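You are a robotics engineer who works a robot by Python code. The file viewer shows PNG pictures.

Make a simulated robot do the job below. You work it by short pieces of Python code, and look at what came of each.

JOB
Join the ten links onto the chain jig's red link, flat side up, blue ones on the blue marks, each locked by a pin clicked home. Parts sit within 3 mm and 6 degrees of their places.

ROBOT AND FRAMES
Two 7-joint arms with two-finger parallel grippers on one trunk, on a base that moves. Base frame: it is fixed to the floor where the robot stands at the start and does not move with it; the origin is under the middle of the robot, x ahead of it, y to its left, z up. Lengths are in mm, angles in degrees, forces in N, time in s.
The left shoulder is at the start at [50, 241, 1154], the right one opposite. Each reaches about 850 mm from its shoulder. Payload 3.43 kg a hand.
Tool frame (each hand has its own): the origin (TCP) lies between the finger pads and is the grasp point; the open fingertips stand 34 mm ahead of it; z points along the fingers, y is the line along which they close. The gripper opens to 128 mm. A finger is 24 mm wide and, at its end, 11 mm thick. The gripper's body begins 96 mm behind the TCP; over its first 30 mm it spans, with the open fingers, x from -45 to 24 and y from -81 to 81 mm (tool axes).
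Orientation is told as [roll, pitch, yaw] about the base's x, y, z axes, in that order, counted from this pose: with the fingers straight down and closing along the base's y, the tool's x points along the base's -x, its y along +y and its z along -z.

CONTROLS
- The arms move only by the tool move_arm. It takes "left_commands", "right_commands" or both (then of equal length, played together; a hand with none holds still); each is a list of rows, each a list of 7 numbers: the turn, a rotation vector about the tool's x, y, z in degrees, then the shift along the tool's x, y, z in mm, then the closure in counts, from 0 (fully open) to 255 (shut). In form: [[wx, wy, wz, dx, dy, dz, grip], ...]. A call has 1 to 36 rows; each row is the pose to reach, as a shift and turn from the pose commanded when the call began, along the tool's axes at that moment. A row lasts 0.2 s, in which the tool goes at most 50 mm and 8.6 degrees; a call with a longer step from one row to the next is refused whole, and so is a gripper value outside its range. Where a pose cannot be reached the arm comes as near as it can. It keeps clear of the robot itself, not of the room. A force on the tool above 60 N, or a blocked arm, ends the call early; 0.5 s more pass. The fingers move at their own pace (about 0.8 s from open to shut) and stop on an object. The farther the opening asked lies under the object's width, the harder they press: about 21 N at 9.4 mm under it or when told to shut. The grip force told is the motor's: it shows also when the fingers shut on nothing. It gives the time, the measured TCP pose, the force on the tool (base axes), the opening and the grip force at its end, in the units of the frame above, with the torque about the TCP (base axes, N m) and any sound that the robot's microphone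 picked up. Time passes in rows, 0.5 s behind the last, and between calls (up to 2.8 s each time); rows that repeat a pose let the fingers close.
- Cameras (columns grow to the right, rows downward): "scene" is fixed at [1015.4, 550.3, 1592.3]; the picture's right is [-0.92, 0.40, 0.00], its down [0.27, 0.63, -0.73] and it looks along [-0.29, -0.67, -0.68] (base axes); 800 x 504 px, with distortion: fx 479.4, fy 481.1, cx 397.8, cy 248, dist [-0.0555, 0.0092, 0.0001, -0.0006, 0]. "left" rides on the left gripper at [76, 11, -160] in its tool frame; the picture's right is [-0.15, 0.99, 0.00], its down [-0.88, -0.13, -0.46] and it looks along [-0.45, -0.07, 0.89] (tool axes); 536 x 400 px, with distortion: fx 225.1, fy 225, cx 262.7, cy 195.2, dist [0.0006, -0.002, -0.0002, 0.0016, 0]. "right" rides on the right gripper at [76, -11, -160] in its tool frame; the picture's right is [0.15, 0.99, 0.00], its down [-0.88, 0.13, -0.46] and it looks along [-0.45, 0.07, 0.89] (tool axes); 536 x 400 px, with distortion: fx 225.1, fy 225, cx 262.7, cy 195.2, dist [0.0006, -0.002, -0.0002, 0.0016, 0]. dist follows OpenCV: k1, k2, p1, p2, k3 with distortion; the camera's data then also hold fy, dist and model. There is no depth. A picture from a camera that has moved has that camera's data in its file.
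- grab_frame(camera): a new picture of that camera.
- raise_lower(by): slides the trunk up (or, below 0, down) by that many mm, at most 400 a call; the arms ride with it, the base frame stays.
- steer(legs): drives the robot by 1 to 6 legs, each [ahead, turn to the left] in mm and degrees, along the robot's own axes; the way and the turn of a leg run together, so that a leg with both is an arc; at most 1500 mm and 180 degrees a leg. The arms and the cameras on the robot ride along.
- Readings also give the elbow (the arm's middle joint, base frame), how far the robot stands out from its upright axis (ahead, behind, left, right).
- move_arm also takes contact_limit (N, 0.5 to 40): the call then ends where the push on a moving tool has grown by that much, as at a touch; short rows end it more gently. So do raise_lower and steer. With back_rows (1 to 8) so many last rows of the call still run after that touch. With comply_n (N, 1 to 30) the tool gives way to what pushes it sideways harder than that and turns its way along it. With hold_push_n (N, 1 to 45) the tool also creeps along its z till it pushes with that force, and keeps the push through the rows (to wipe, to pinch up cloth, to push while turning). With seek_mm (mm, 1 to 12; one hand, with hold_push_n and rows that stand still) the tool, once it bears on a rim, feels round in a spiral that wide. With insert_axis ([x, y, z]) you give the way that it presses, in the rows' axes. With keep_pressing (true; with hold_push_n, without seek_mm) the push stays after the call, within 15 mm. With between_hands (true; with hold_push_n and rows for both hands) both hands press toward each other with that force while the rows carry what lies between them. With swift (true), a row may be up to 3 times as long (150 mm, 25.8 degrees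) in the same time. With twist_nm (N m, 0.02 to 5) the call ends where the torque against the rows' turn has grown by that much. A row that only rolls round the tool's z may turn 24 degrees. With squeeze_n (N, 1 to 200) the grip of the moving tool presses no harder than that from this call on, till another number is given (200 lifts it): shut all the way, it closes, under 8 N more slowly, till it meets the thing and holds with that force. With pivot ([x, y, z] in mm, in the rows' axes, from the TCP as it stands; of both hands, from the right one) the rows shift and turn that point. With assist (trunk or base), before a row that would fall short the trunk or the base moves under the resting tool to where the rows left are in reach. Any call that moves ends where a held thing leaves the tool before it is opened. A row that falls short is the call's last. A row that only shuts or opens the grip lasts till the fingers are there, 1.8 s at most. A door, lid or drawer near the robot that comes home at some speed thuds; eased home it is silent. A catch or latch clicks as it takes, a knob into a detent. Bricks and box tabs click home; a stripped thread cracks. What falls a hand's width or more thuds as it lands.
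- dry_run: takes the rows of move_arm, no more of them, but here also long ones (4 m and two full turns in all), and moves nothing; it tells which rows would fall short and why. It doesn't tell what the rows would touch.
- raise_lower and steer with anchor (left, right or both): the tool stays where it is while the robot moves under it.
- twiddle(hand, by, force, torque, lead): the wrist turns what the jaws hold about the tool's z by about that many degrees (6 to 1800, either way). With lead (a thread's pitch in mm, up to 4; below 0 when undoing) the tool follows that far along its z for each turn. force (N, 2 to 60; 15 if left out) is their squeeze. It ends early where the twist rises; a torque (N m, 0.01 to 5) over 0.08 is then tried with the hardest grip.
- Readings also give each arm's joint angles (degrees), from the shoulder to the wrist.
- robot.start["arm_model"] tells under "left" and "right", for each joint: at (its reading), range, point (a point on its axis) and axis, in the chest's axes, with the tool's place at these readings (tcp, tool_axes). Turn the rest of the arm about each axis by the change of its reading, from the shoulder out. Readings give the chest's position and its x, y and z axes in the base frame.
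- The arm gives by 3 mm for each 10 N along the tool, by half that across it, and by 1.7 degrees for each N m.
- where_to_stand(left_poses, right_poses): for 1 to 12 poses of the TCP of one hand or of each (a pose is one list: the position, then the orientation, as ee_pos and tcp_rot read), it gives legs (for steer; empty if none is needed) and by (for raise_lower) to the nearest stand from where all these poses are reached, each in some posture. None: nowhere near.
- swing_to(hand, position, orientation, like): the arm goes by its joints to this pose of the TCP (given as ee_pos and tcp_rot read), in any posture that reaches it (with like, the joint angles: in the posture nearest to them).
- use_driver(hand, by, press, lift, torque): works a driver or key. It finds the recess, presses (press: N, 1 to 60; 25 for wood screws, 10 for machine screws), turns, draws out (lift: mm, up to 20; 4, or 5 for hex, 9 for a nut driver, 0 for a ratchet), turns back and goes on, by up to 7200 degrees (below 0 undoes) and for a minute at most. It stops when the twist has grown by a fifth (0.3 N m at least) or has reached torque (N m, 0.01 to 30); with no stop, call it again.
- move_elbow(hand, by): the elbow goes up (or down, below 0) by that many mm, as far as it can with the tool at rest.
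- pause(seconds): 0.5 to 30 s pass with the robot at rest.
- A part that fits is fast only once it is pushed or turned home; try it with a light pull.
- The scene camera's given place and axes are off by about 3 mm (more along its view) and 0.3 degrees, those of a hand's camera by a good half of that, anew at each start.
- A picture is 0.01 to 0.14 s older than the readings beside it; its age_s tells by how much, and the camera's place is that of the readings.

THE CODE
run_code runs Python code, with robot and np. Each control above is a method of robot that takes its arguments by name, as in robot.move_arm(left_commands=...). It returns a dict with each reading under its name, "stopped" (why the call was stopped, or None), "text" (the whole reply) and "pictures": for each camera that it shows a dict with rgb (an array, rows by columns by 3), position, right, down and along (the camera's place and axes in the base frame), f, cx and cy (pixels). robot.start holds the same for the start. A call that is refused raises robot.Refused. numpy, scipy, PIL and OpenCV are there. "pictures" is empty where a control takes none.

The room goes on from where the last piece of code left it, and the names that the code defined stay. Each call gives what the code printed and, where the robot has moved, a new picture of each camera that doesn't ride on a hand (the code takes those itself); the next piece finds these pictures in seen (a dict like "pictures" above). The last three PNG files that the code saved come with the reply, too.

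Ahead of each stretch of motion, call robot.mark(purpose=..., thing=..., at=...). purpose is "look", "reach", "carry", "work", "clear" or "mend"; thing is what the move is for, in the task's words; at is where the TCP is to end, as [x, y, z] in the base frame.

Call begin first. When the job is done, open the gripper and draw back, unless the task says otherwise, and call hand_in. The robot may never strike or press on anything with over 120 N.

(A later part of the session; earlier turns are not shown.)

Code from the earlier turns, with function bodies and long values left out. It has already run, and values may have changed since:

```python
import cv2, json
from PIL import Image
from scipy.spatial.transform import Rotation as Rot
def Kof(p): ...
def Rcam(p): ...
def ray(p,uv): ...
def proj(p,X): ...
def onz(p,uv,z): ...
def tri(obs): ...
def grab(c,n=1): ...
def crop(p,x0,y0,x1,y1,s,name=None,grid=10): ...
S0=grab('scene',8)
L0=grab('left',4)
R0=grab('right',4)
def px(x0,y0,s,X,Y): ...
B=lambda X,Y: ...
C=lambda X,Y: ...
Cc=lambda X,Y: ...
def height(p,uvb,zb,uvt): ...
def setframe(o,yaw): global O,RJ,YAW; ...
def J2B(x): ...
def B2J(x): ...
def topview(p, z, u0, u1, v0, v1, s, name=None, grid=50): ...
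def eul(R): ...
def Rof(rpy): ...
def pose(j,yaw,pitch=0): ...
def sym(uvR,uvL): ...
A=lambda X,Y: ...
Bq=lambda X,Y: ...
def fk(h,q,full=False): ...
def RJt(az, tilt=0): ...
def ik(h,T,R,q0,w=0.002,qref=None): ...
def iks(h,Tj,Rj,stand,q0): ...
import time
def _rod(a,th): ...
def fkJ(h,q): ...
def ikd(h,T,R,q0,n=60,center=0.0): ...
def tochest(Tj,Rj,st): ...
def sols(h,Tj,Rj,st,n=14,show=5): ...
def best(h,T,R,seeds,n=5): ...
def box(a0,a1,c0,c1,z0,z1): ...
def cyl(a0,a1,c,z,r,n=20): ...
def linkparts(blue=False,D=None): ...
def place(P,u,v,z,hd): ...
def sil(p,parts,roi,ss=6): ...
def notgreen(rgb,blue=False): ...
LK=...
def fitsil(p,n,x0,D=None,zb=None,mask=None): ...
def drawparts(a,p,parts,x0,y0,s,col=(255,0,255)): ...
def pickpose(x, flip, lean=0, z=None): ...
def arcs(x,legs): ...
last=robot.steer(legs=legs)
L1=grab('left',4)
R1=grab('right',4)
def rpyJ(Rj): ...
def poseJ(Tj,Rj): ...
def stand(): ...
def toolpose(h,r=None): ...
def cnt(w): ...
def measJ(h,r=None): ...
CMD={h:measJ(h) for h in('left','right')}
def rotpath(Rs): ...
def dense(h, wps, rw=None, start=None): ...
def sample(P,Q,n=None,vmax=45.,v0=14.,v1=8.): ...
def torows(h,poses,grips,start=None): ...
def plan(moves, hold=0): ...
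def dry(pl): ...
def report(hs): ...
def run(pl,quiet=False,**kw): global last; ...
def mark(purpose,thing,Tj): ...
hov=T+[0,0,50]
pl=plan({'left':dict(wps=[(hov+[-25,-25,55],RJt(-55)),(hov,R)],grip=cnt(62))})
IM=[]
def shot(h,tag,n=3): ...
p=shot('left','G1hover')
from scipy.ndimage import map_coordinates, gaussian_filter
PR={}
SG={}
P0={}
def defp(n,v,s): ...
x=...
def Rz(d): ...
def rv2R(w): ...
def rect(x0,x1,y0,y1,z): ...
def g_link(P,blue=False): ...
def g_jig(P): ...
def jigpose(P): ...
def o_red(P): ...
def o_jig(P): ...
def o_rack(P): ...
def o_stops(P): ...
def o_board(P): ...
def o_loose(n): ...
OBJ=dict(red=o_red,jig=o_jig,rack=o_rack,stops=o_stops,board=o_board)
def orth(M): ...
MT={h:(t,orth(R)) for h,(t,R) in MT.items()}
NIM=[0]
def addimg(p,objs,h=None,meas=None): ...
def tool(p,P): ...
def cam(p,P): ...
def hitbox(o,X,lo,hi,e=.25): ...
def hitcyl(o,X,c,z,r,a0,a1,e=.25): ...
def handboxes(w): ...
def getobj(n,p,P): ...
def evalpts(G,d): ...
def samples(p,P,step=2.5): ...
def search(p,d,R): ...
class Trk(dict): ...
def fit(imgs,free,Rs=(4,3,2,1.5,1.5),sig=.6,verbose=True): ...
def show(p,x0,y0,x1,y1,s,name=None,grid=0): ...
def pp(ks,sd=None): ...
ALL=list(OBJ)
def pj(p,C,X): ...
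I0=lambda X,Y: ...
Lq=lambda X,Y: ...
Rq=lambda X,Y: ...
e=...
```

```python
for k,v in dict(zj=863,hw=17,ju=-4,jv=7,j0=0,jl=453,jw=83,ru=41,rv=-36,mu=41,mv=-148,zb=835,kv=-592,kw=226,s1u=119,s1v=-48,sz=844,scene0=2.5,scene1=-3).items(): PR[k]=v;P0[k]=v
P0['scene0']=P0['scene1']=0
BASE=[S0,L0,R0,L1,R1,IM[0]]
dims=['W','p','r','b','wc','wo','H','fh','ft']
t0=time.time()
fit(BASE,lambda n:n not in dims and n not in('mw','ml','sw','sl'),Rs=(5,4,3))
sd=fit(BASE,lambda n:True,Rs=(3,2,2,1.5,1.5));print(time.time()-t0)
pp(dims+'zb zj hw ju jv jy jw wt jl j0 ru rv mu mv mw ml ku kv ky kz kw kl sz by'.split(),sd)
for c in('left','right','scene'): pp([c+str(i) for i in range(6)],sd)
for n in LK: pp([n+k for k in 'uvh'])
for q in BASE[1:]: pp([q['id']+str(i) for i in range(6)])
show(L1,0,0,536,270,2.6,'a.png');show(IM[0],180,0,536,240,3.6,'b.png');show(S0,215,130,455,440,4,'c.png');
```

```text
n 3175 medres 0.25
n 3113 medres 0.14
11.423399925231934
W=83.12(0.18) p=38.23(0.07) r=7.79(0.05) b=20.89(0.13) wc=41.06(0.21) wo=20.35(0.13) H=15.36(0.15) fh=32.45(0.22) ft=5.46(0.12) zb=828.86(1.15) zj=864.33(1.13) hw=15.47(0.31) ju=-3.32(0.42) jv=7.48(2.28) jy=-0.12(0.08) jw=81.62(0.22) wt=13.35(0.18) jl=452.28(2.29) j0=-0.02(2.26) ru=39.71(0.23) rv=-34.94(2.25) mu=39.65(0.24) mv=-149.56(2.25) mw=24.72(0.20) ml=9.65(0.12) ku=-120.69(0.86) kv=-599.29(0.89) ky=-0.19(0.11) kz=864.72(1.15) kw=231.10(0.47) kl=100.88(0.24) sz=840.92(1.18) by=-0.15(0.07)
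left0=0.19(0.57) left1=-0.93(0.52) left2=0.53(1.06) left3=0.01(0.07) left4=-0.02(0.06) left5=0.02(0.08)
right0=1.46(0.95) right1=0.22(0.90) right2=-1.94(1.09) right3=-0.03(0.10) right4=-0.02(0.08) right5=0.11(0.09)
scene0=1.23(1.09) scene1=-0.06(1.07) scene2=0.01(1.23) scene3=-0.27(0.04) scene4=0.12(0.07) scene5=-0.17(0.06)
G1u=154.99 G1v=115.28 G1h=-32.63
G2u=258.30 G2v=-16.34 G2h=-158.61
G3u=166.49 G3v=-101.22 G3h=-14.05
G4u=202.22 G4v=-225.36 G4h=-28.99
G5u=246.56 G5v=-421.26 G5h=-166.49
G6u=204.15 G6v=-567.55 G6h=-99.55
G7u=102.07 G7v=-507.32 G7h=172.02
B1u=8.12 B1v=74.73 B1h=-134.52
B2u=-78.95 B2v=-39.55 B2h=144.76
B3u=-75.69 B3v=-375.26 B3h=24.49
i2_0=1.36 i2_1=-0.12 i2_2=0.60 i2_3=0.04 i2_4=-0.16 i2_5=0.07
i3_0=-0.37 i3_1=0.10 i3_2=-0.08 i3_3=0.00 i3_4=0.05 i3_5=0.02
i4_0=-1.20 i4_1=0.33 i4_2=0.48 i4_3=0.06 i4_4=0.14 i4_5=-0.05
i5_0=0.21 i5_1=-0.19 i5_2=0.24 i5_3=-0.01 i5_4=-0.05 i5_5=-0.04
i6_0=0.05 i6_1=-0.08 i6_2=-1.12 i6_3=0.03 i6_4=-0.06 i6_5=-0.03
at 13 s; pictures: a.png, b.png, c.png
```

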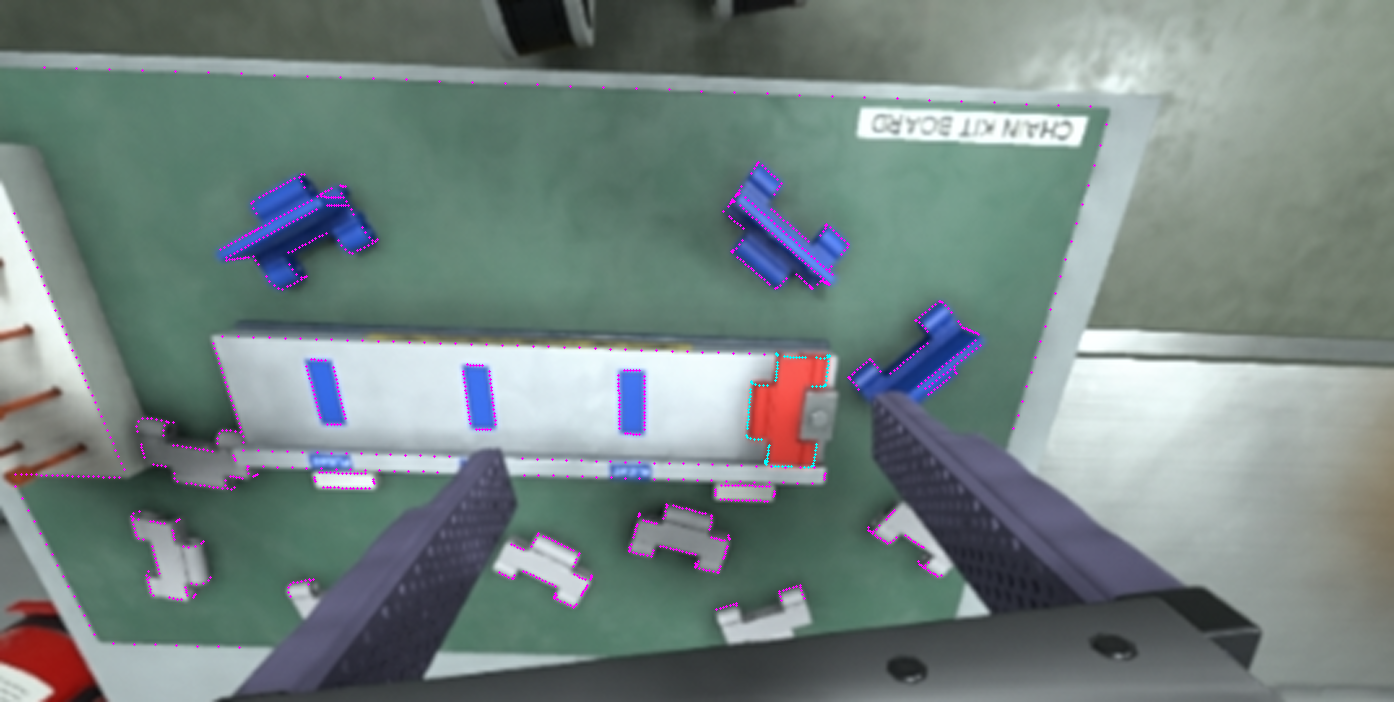

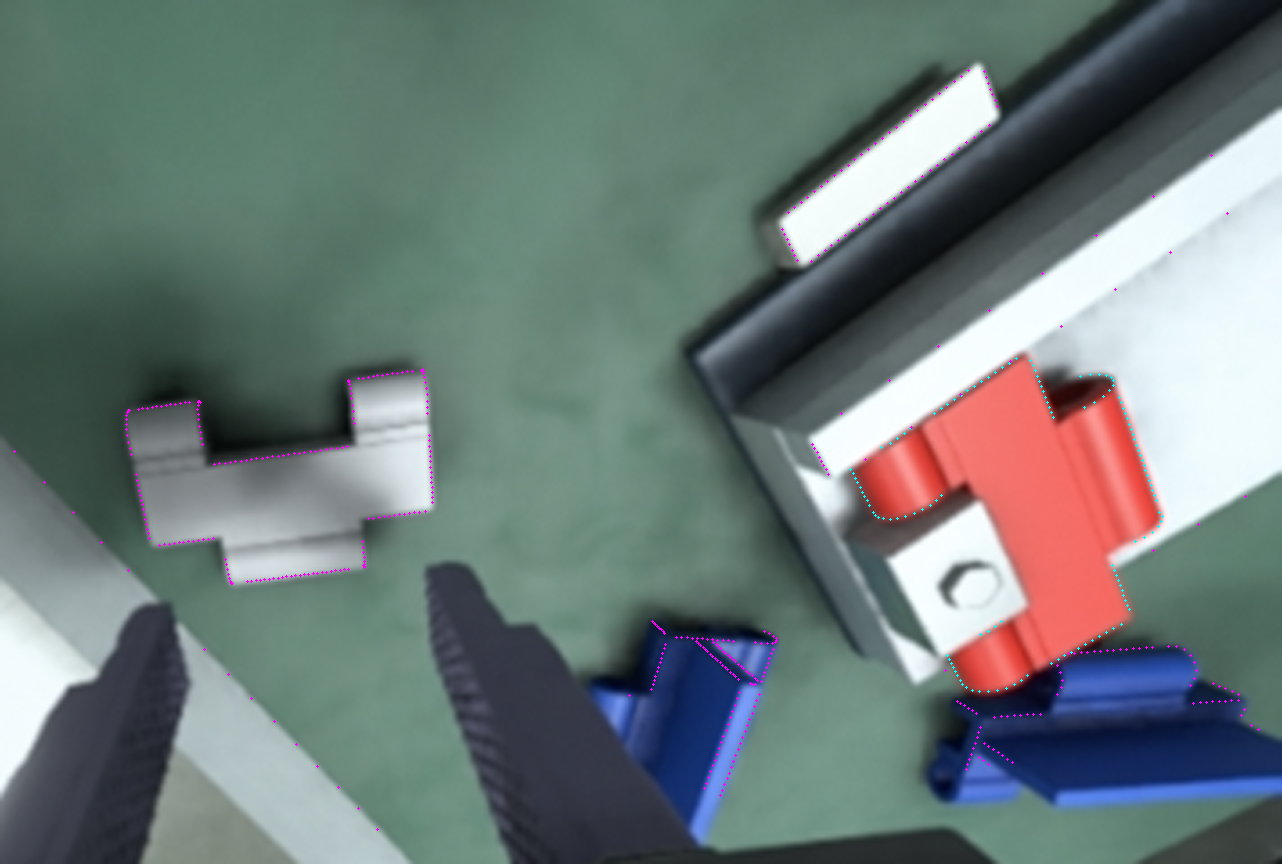

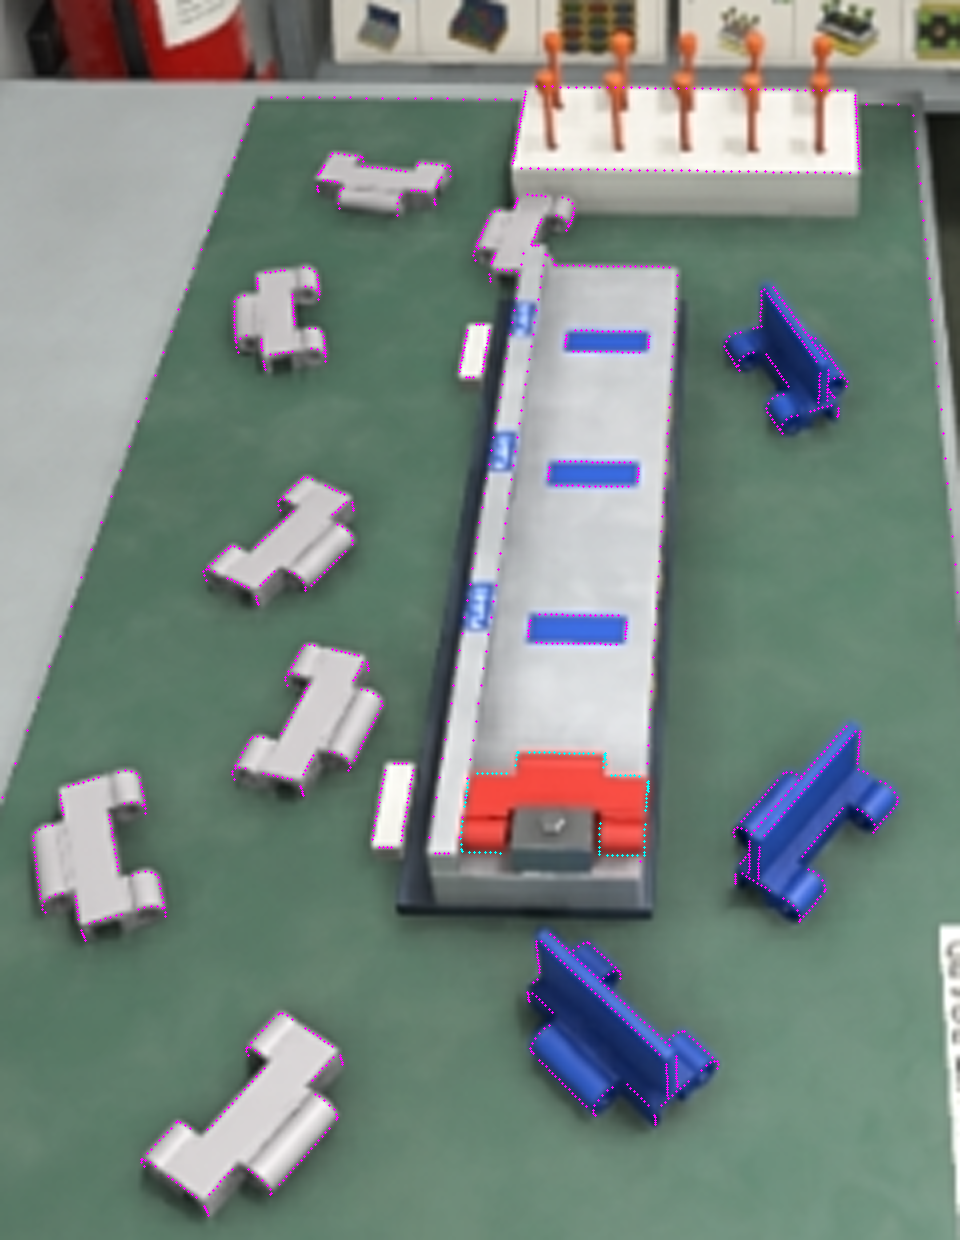

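```python
def drawfing(a,p,x0,y0,s,w=None):
    T,R=tool(p,PR);C=cam(p,PR);w=p['w'] if w is None else w
    for sg in(-1,1):
        for e in [((12,0,34),(-12,0,34)),((12,0,34),(12,0,-30)),((-12,0,34),(-12,0,-30)),((12,0,34),(12,11,34)),((12,11,34),(12,11,10))]:
            X=np.array(e,float);X[:,1]=sg*(X[:,1]+w/2);uv=(pj(p,C,X@R.T+T)-[x0,y0]+.5)*s-.5
            cv2.line(a,tuple(np.round(uv[0]).astype(int).tolist()),tuple(np.round(uv[1]).astype(int).tolist()),(255,255,0),1)
    return a
p=IM[0];q=dict(p,rgb=(255*(p['rgb']/255.)**.6).astype(np.uint8))
a=crop(q,190,140,350,230,8,None,0);drawfing(a,p,190,140,8);Image.fromarray(a).save('a.png')
a=crop(R1,150,135,390,245,5.5,None,0);drawfing(a,R1,150,135,5.5);Image.fromarray(a).save('b.png')
```

```text
at 13 s; pictures: a.png, b.png
```

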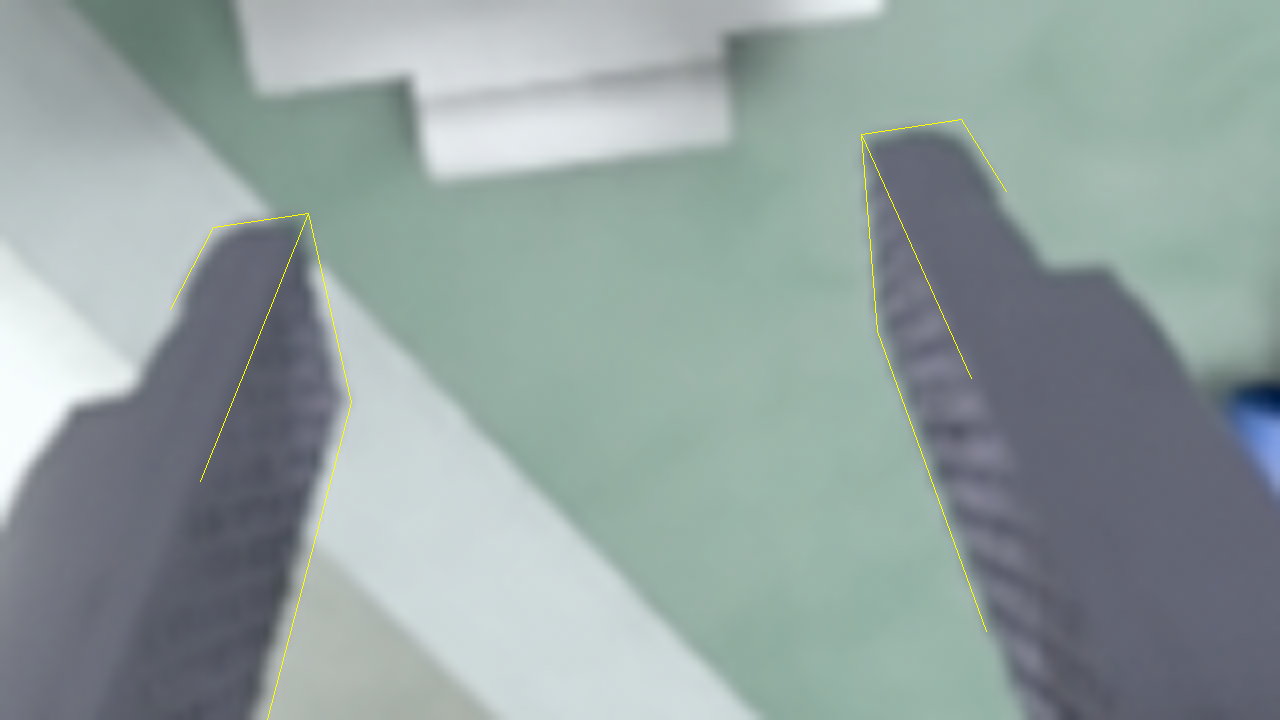

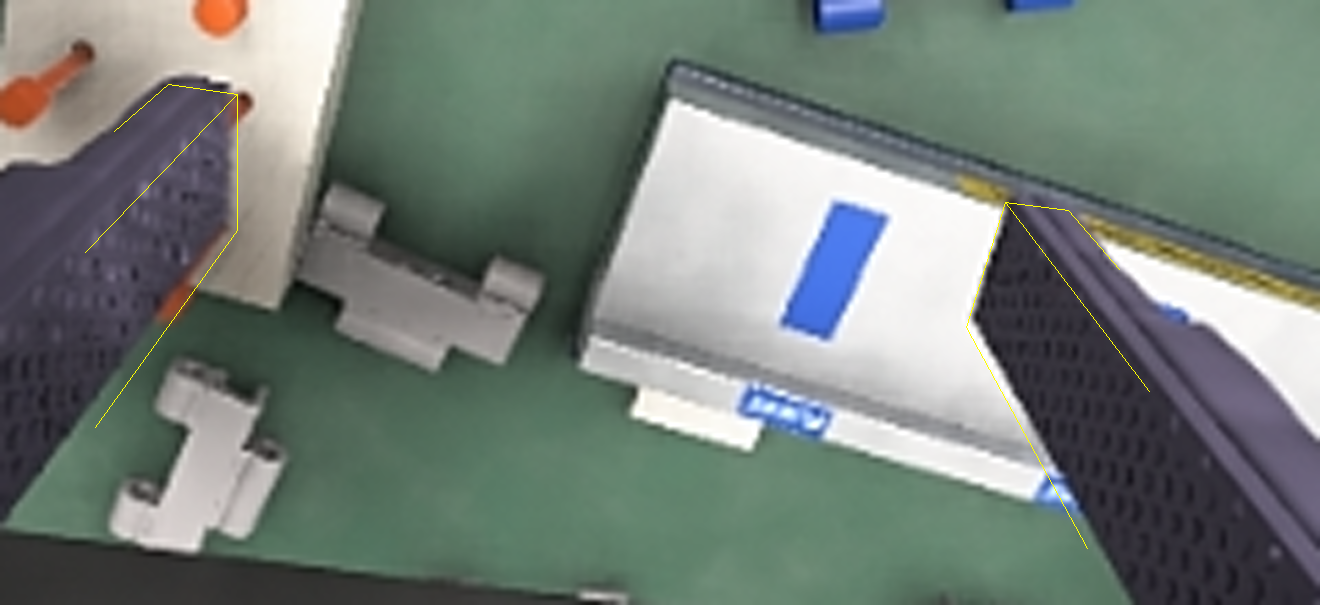

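```python
import inspect
defp('fx',11.7,.4);defp('fg',.5,.6);defp('fz',34,.5)
def o_fing(P,p):
    E=[];x=P['fx'];z=P['fz']
    for s in(-1,1):
        y=s*(p['w']/2+P['fg']);E+=[((x,y+s*1,z),(x,y+s*7,z))]
        if p['w']>36: E+=[((x-1,y,z),(-x+1,y,z)),((-x,y,z-2),(-x,y,0))]
    return (E,[],[]),tool(p,P)[::-1]
o_fing.needs=1;OBJ['fing']=o_fing
_hb=handboxes;_samples=samples
def samples(p,P,step=2.5):
    global handboxes
    objs=p['objs'];p['objs']=[o for o in objs if o!='fing']
    try:
        out=_samples(p,P,step)
        if 'fing' in objs:
            p['objs']=['fing'];handboxes=lambda w:[];out.update(_samples(p,P,min(step,1.5)))
    finally: p['objs']=objs;handboxes=_hb
    return out
for q in BASE[1:]: q['objs'].append('fing')
for q in BASE[1:]:
    for i in range(3): SG[q['id']+str(i)]=.7
sd=fit(BASE,lambda n:True,Rs=(3,2,1.5,1.5))
pp(dims+'zb zj hw fx fg fz G1u G1v G1h'.split(),sd)
for c in('left','right','scene'): pp([c+str(i) for i in range(6)],sd)
GC=-24.
def pickpose(x,flip,lean=0,z=None,gap=3.):
    hd=x[2];dv=np.array([np.cos(np.radians(hd)),np.sin(np.radians(hd)),0]);R=RJt(hd+180*flip,-lean if flip else lean)
    tip=np.array([x[0],x[1],(PR['zb'] if z is None else z)+gap+12*abs(np.sin(np.radians(lean)))])+(GC-(abs(np.tan(np.radians(lean)))*10 if lean<0 else 0))*dv
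    return tip-34*R[:,2],R
def lk(n): return [PR[n+k] for k in 'uvh']
def corrected(h,p,T,R):
    # command that brings the seen tool pose of picture p to (T,R)
    Tt,Rt=tool(p,PR);Tc,Rc=p['cmd'];return T+(Tc-Tt),R@Rt.T@Rc
T,R=corrected('left',IM[0],*pickpose(lk('G1'),0));print(T,tool(IM[0],PR)[0],CMD['left'][0])
```

```text
n 3475 medres 0.14
W=83.00(0.16) p=38.19(0.06) r=7.77(0.05) b=20.87(0.13) wc=41.01(0.21) wo=20.32(0.13) H=15.31(0.16) fh=32.42(0.22) ft=5.45(0.12) zb=829.10(0.75) zj=864.48(0.73) hw=15.46(0.31) fx=11.69(0.08) fg=0.64(0.12) fz=33.96(0.46) G1u=154.76(0.50) G1v=115.42(0.54) G1h=-32.58(0.18)
left0=0.03(0.29) left1=-0.63(0.22) left2=0.74(0.59) left3=0.01(0.07) left4=0.01(0.06) left5=-0.02(0.05)
right0=-0.48(0.35) right1=0.48(0.30) right2=-1.88(0.59) right3=0.01(0.09) right4=-0.00(0.08) right5=0.10(0.06)
scene0=1.64(1.06) scene1=0.29(0.95) scene2=0.94(1.09) scene3=-0.26(0.04) scene4=0.07(0.06) scene5=-0.21(0.05)
[136.11 129.16 866.8 ] [132.49 127.42 919.3 ] [134.07 128.24 920.  ]
at 13 s; pictures: none, as the robot has not moved
```

```python
mark('reach','grey link',T)
pl=plan({'left':dict(wps=[(T+[0,0,22],R),(T,R)],rw=8,vmax=20,v0=8,v1=4,grip=cnt(54))})
ps,gs=pl['left'];ps.append(ps[-1]);gs.append(255.)
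run(pl)
p=shot('left','G1grip');addimg(p,ALL+['fing'])
show(p,150,60,536,260,3.4,'a.png');
```

```text
left at [134.5 129.  867.7] err [-1.6 -0.2  0.9] [ 0.2 -0.1 -0.1] F [-0.2  1.2 -0.7] w 40.9 g 20.9 q [96, 13, -122, 41, -62, 75, -20]
  >> left joints allow a turn about the tool's z of: [150.0, -200.0]
at 15 s; pictures: scene, a.png
```

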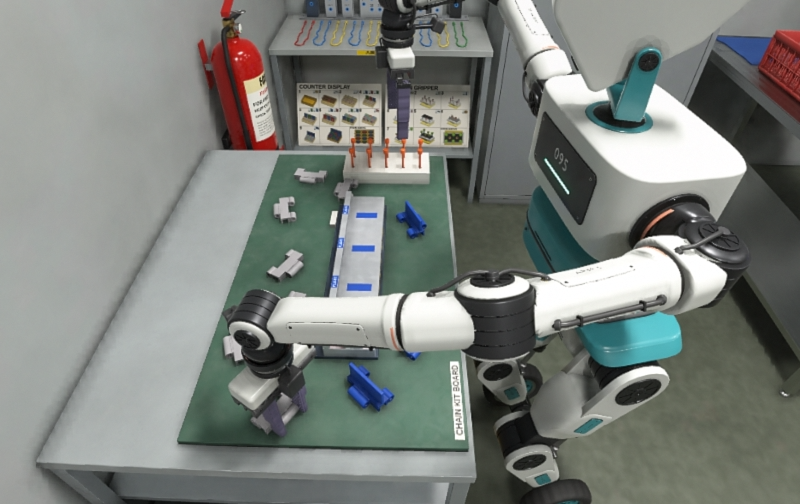

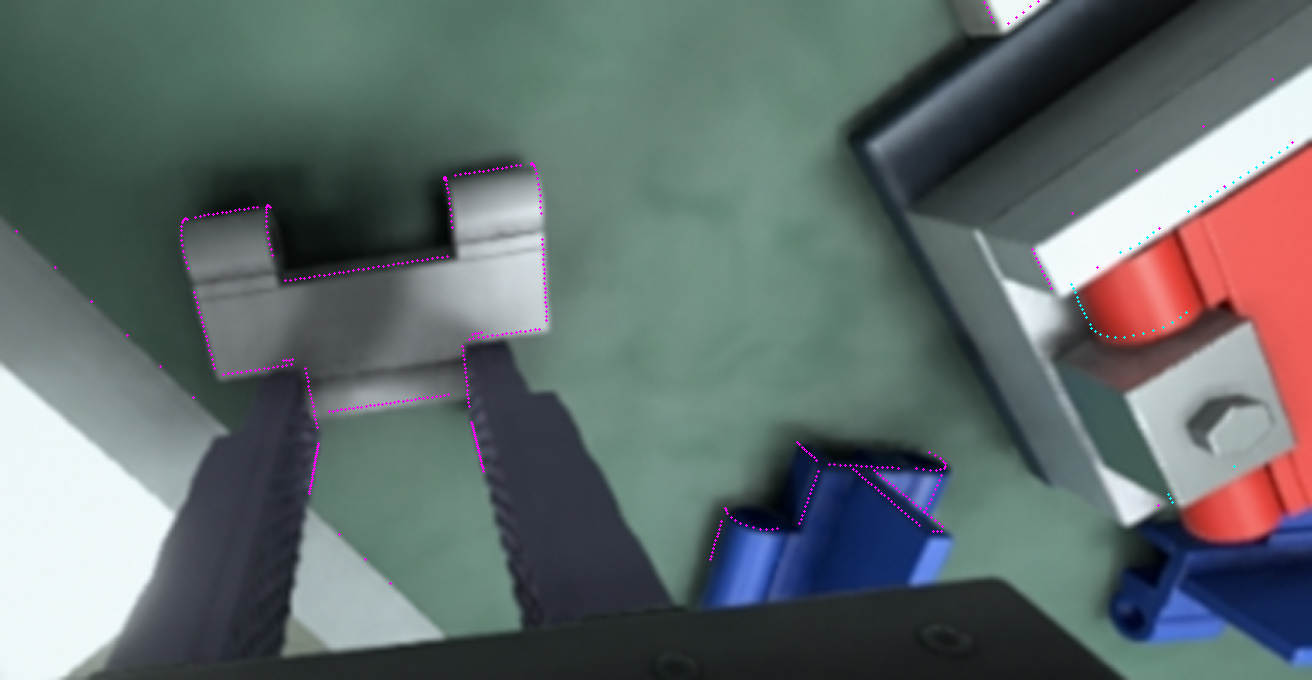

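```python
HELD={}
def setheld(h,n,p):
    T,R=tool(p,PR);x=lk(n);Rl=R.T@Rz(x[2]);tl=R.T@(np.array([x[0],x[1],PR['zb']])-T)
    sy=np.sign(Rl[1,1]);a=np.array([0,sy,0.]);c=Rl[:,0]-a*(Rl[:,0]@a);c/=np.linalg.norm(c);R0_=np.stack([c,a,np.cross(c,a)],1);tl[1]=0
    for k,s in zip('xyzrpw',(1.2,.3,.4,.3,.6,.5)): defp(n+'H'+k,0,s)
    def inh(P): return R0_@rv2R([P[n+'Hr'],P[n+'Hp'],P[n+'Hw']]),tl+R0_@[P[n+'Hx'],P[n+'Hy'],P[n+'Hz']]
    def f(P,q):
        T,R=tool(q,P);a,b=inh(P);return g_link(P,n[0]=='B'),(R@a,T+R@b)
    f.needs=1;OBJ[n+'held']=f;HELD[h]=(n,inh);print('in hand',tl)
def slot(k):
    R,t=jigpose(PR);x=t+R@[PR['ru'],PR['rv']-k*PR['p'],0];return np.array([x[0],x[1],90+PR['jy']])
def toolfor(h,x,z):
    a,b=HELD[h][1](PR);R=Rz(x[2])@a.T;return np.array([x[0],x[1],z])-R@b,R
LOOSE=list(LK);PLACED=[]
def static(): return ['red','jig','rack','stops','board']+LOOSE+['L%d'%k for k in range(1,len(PLACED)+1)]
def isimg(n,ps): return any(n.startswith(q['id']) for q in ps)
p['objs']=ALL[:]
fit([p],lambda n:isimg(n,[p]) or n in('G1u','G1v','G1h'),Rs=(2,1.5,1.5));pp(['G1u','G1v','G1h']+[p['id']+str(i) for i in range(6)])
setheld('left','G1',p);LOOSE.remove('G1')
def prepose(h,k):
    T,R=toolfor(h,slot(k),PR['zj']);return T+[-2.5,-21,4.5],R
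Tc,Rc=CMD['left'];T,R=prepose('left',1)
pl=plan({'left':dict(wps=[(Tc+[0,0,70],RJt(-28)),(T+[0,-5,48],RJt(82)),(T,R)],rw=25)})
if 'every row' in dry(pl):
    mark('carry','grey link',T);run(pl)
    p=shot('left','pre1');addimg(p,static()+['G1held']);show(p,150,20,400,220,5,'a.png')
```

```text
n 261 medres 0.16
G1u=154.71 G1v=115.82 G1h=-32.72 i7_0=0.87 i7_1=-0.07 i7_2=-0.87 i7_3=0.02 i7_4=-0.07 i7_5=0.04
in hand [23.69  0.   36.87]
dry(18 rows): every row is in reach
left at [  31.2 -110.   904.6] err [-2.7  0.2 -1.3] [-0.1  0.1 -0.2] F [-0.  -0.4 -0.7] w 40.9 g 21.0 q [114, -3, -129, 75, -51, 62, 139]
  >> left joints allow a turn about the tool's z of: [320.0, -40.0]
at 19 s; pictures: scene, a.png
```

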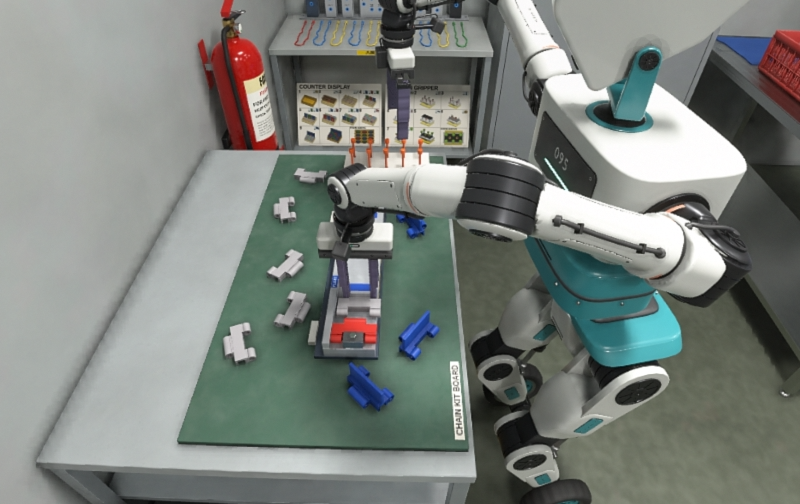

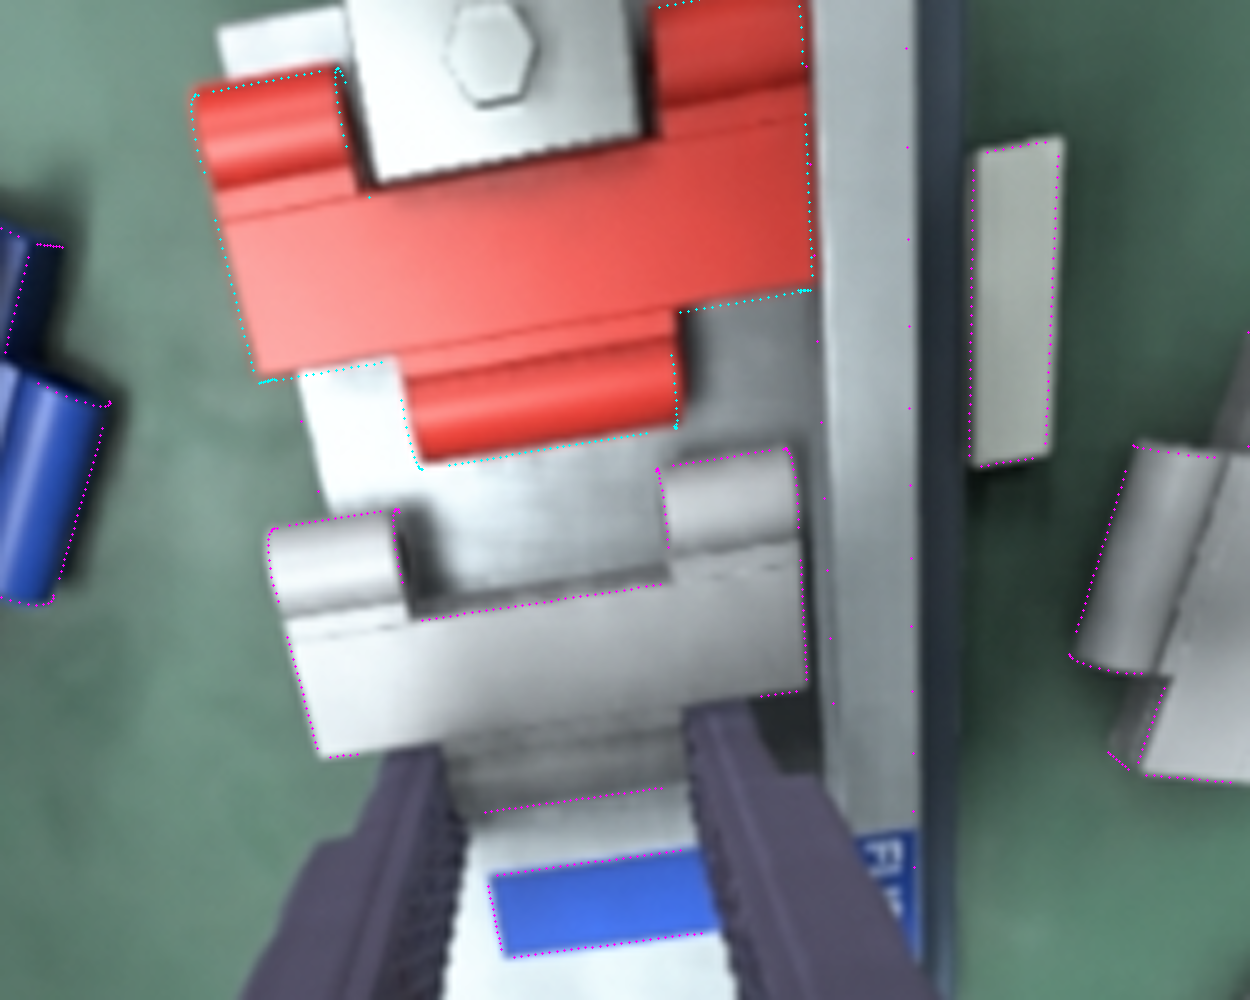

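```python
BASE+= [IM[1],IM[2]];IM[1]['objs']=[o for o in ALL if o!='G1']+['G1held']
sd=fit(BASE,lambda n:True,Rs=(3,2,1.5,1.5))
pp(dims+'zb zj hw ju jv jy jw ru rv mu mv'.split(),sd);pp(['G1H'+k for k in 'xyzrpw'],sd);pp([p['id']+str(i) for i in range(6)])
for c in('left','right'): pp([c+str(i) for i in range(6)],sd)
T,R=corrected('left',p,*toolfor('left',slot(1),PR['zj']));print(T-CMD['left'][0],np.degrees(Rot.from_matrix(R@CMD['left'][1].T).as_rotvec()))
Tc=CMD['left'][0]
pl=plan({'left':dict(wps=[(T+[-.2,-17,2.],R),(T+[-.2,-3,1.2],R),(T+[-.1,0,0],R)],rw=2,vmax=7,v0=4,v1=2)})
mark('carry','grey link',T);run(pl,contact_limit=8)
p=shot('left','in1');addimg(p,static()+['G1held'])
fit([p],lambda n:isimg(n,[p]) or n.startswith('G1H'),Rs=(2,1.5,1.5))
def heldpose(h,p):
    T,R=tool(p,PR);a,b=HELD[h][1](PR);Rl=R@a;return T+R@b,Rot.from_matrix(Rl).as_euler('xyz',degrees=True)
x,e=heldpose('left',p);print(x-np.r_[slot(1)[:2],PR['zj']],e)
crop(p,170,40,370,190,6,'a.png',0);
```

```text
n 4417 medres 0.14
W=82.96(0.11) p=38.16(0.05) r=7.78(0.04) b=20.73(0.08) wc=41.12(0.14) wo=20.27(0.07) H=15.24(0.12) fh=32.07(0.16) ft=5.20(0.08) zb=829.61(0.47) zj=864.90(0.46) hw=15.55(0.22) ju=-3.27(0.32) jv=7.92(2.26) jy=-0.05(0.05) jw=81.56(0.18) ru=39.86(0.17) rv=-35.08(2.25) mu=39.52(0.21) mv=-149.55(2.25)
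G1Hx=-0.02(0.17) G1Hy=0.10(0.09) G1Hz=0.05(0.34) G1Hr=0.06(0.27) G1Hp=0.33(0.36) G1Hw=0.05(0.14)
i8_0=-0.65 i8_1=-0.38 i8_2=-0.55 i8_3=-0.08 i8_4=0.02 i8_5=0.02
left0=0.13(0.24) left1=-0.70(0.19) left2=1.08(0.40) left3=-0.04(0.06) left4=0.03(0.05) left5=-0.05(0.04)
right0=-0.49(0.33) right1=0.44(0.29) right2=-1.70(0.47) right3=-0.01(0.09) right4=0.01(0.07) right5=0.08(0.06)
[ 5.23 20.9  -2.71] [ 0.46 -0.18  0.04]
left at [ 38.4 -88.3 904.5] err [-0.6  1.   1.4] [-0.1 -0.  -0.3] F [-1.8 -2.1  0.1] w 40.9 g 21.1 q [114, -1, -130, 76, -52, 62, 137]
  >> left joints allow a turn about the tool's z of: [310.0, -40.0]
n 641 medres 0.17
[0.29 0.55 1.94] [-0.23 -0.19 90.01]
at 20 s; pictures: scene, a.png
```

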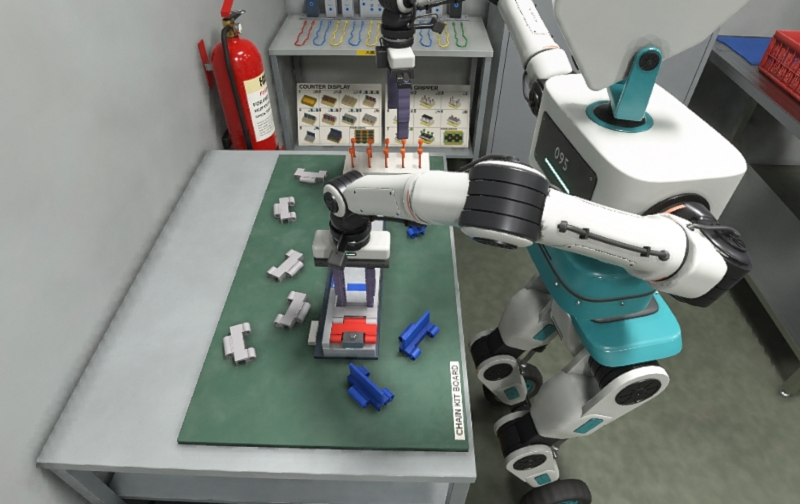

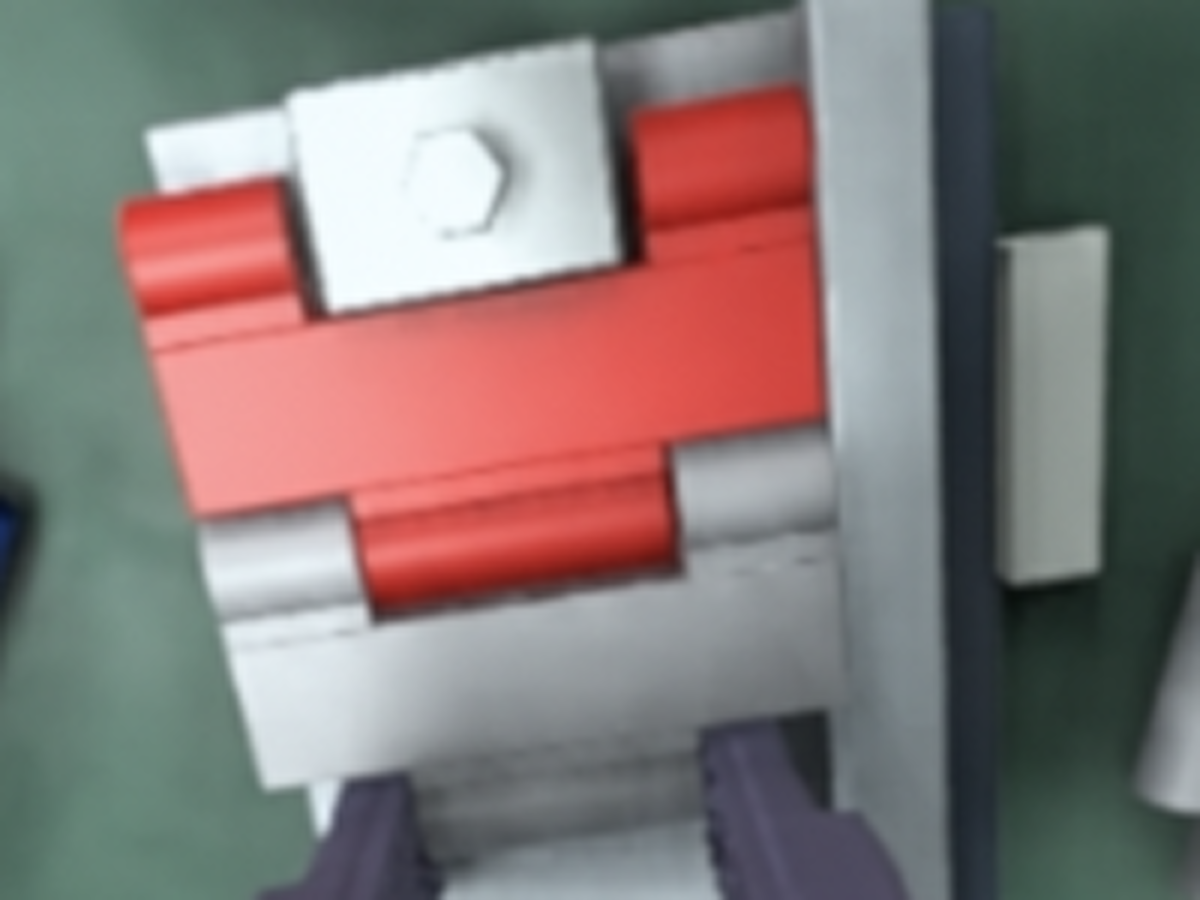

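```python
Tc,Rc=CMD['left'];T=Tc+[-.5,-.6,-2.3]
run({'left':([(Tc+[-.4,-.5,-1.4],Rc),(T,Rc)],[255.,255.])})
p=shot('left','down1');addimg(p,static()+['G1held'])
fit([p],lambda n:isimg(n,[p]) or n.startswith('G1H'),Rs=(2,1.5,1.5))
x,e=heldpose('left',p);print(x-np.r_[slot(1)[:2],PR['zj']],e);pp(['G1H'+k for k in 'xyzrpw'])
```

```text
left at [ 37.4 -89.2 901.8] err [-1.1  0.7  1. ] [ 0.  -0.1 -0.2] F [-1.6  1.7  3. ] w 40.9 g 21.1 q [114, -1, -130, 76, -52, 62, 137]
  >> left joints allow a turn about the tool's z of: [310.0, -40.0]
n 650 medres 0.17
[0.43 0.7  0.36] [-0.29 -0.5  89.98]
G1Hx=0.34 G1Hy=-0.14 G1Hz=0.50 G1Hr=0.03 G1Hp=0.00 G1Hw=0.23
at 21 s; pictures: scene
```

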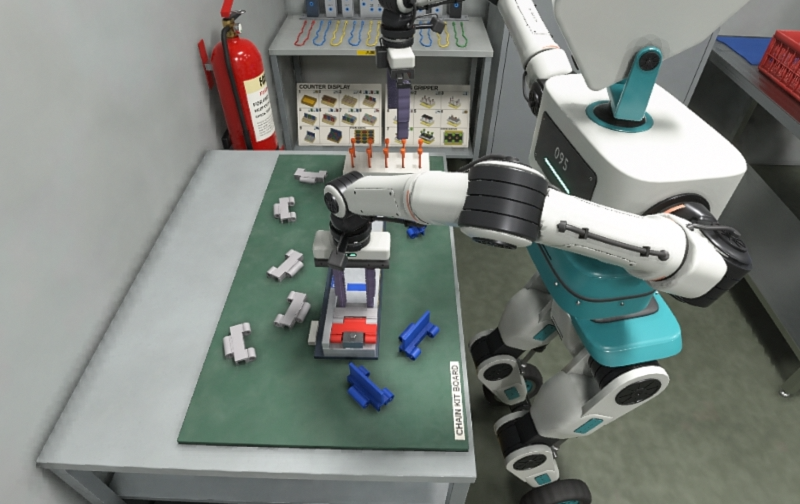

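```python
def addplaced(n,p):
    k=len(PLACED)+1;PLACED.append(n);x=slot(k)
    for c,v,s in zip('uvh',x,(1,1.5,1)): defp('L%d%s'%(k,c),v,s)
    OBJ['L%d'%k]=lambda P,k=k,n=n:(g_link(P,n[0]=='B'),(Rz(P['L%dh'%k]),np.array([P['L%du'%k],P['L%dv'%k],P['zj']])))
def lerr():
    for k in range(1,len(PLACED)+1): print('L%d'%k,(np.array(lk('L%d'%k))-slot(k)).round(2),end='; ')
    print()
Tc,Rc=CMD['left'];T=Tc+[-.3,-.5,.6]
mark('clear','grey link',T)
run({'left':([(T,Rc),(T,Rc)],[255.,cnt(51)])})
addplaced('G1',p)
p=shot('left','rel1');addimg(p,static())
fit([p],lambda n:isimg(n,[p]) or n.startswith('L1'),Rs=(2,1.5,1.5));lerr()
show(p,170,40,370,190,6,'a.png',0)
a=crop(IM[1],465,225,500,258,14,None,0);b=crop(R1,150,45,220,105,8,None,0)
Image.fromarray(np.hstack([cv2.resize((255*(a/255.)**.6).astype(np.uint8),(490,480)),b])).save('b.png')
```

```text
left at [ 37.9 -90.8 901.8] err [-0.3 -0.5  0.4] [ 0.  -0.  -0.3] F [-1.1 -0.   0.2] w 50.9 g 0.0 q [114, -1, -130, 76, -52, 62, 137]
  >> left joints allow a turn about the tool's z of: [310.0, -40.0]
n 692 medres 0.19
L1 [ 0.09 -1.12  0.35];
at 22 s; pictures: scene, a.png, b.png
```

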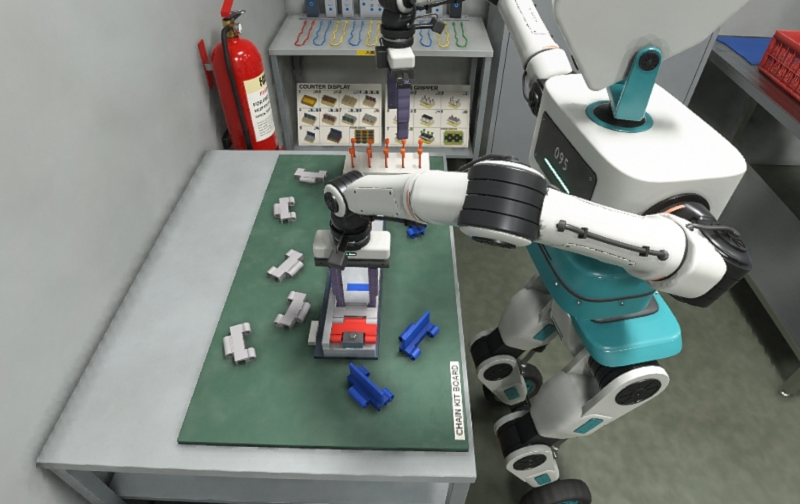

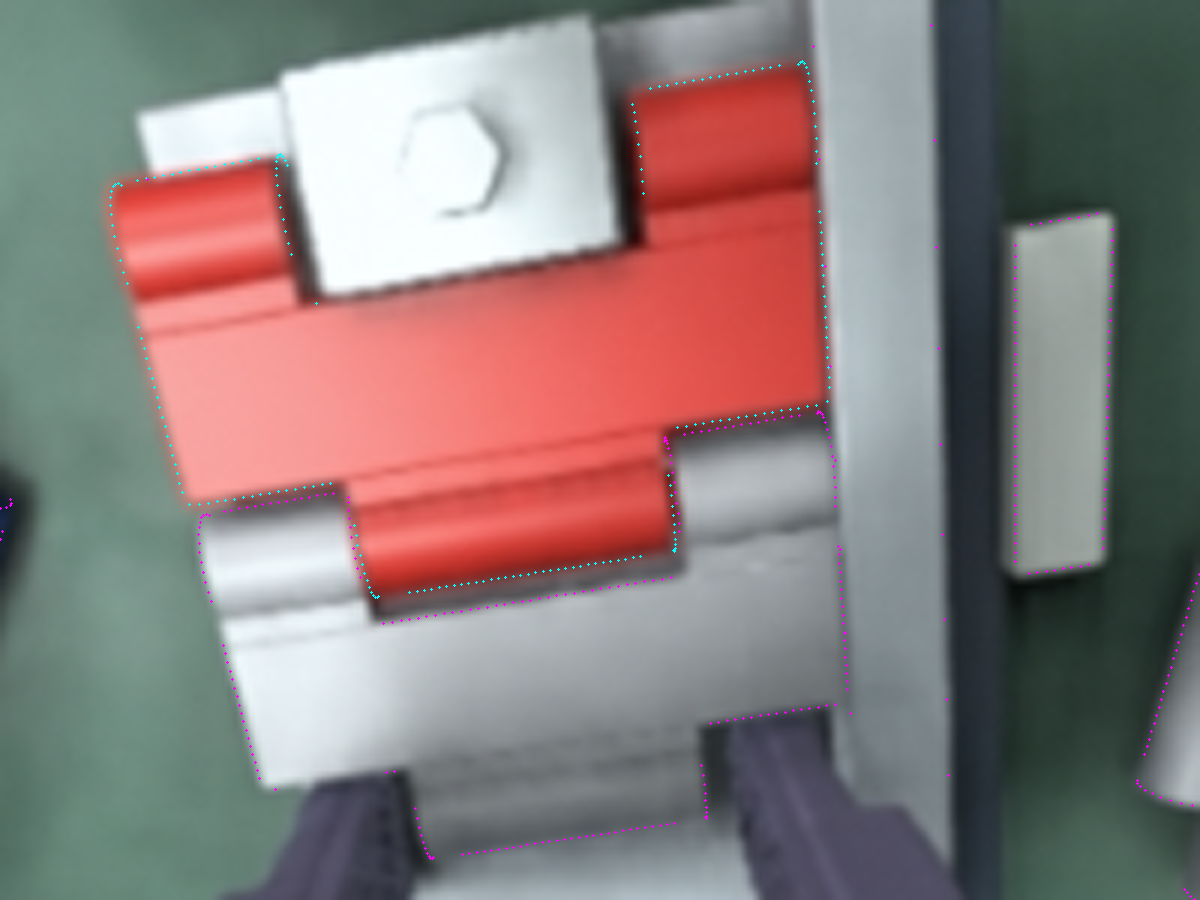

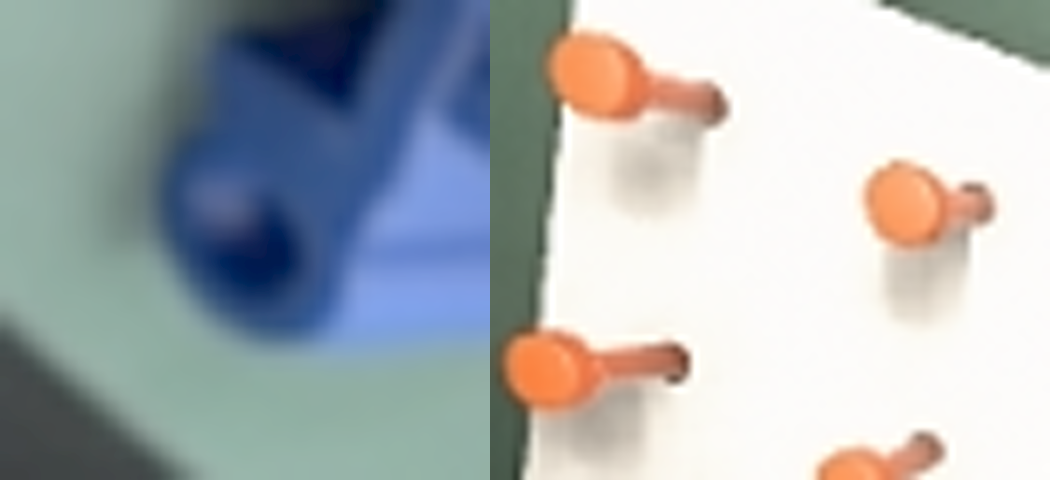

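```python
for q in IM:
    Tc,Rc=q['cmd'];Tt,Rt=tool(q,PR);Rk=RJ.T@Rcam(q)@MT[q['hand']][1].T;Tk=B2J(q['position'])-Rk@MT[q['hand']][0]
    print(q['tag'],'meas',(q['meas'][0]-Tc).round(1),'cam',(Tk-Tc).round(1),'fit',(Tt-Tc).round(1),np.degrees(Rot.from_matrix(Rt@Rc.T).as_rotvec()).round(2),q['age_s'])
print(stand())
print(B2J(grab('left')['position'])-B2J(IM[-1]['position']))
```

```text
G1hover meas [-1.5 -1.2  0.1] cam [-1.7 -1.3  0.7] fit [-1.7 -0.7 -0.2] [ 0.11 -0.12  0.06] 0.027
G1grip meas [-1.6 -0.2  0.9] cam [-2.8 -1.1 -0.9] fit [-1.6 -0.5 -0.1] [ 0.18 -0.13 -0.01] 0.034
pre1 meas [-2.7  0.2 -1.3] cam [-1.   0.8 -0.8] fit [-2.6  0.  -1.6] [-0.13  0.12 -0.08] 0.031
in1 meas [-0.6  1.   1.4] cam [-0.8  0.4 -0.2] fit [-2.4  0.4  0.2] [-0.09 -0.05 -0.22] 0.039
down1 meas [-1.1  0.7  1. ] cam [-0.5  0.3 -0.5] fit [-2.   0.9  0.6] [ 0.04 -0.14 -0.23] 0.039
rel1 meas [-0.3 -0.5  0.4] cam [ 0.8 -0.6  0.4] fit [-1.6 -0.4 -0. ] [ 0.04 -0.05 -0.23] 0.035
(np.float64(-449.65652160966124), np.float64(-181.38068412568123), np.float64(10.179564865693829), np.float64(1153.9999999999998))
[0. 0. 0.]
at 22 s; pictures: none, as the robot has not moved
```

```python
Tc,Rc=CMD['left'];T,R=pickpose(lk('B1'),1);hov=T+[0,0,62]
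pl=plan({'left':dict(wps=[(Tc+[0,-1,68],Rc),(hov+[0,-15,40],RJt(52)),(hov,R)],grip=cnt(58),gfrom=.35,v0=8)})
if 'every row' in dry(pl):
    mark('reach','blue link',hov);run(pl)
    p=shot('left','B1hover');addimg(p,static()+['fing']);PH={'left':p}
    fit([p],lambda n:isimg(n,[p]) or n in('B1u','B1v','B1h'),Rs=(3,2,1.5));pp(['B1u','B1v','B1h']);show(p,100,20,536,260,3,'a.png')
T,R=pickpose(lk('G4'),0);Ts=T+[-15,-25,140]
q,e,P=ikd('right',*tochest(Ts,R,stand()),[88,15,-95,50,-88,82,70],50,30);print(q,e)
```

```text
dry(10 rows): every row is in reach
left at [ 26.2  91.9 928.4] err [ 1.5 -0.1 -0.2] [0.3 0.3 0.1] F [ 0.1  0.1 -0.1] w 57.6 g 0.1 q [115, 29, -126, 86, -66, 70, 82]
  >> left joints allow a turn about the tool's z of: [250.0, -100.0]
n 417 medres 0.18
B1u=7.89 B1v=74.40 B1h=-134.36
[ 104.3    18.69 -101.14   54.7   -75.26   92.63   74.09] 6.192877809955258e-05
at 24 s; pictures: scene, a.png
```

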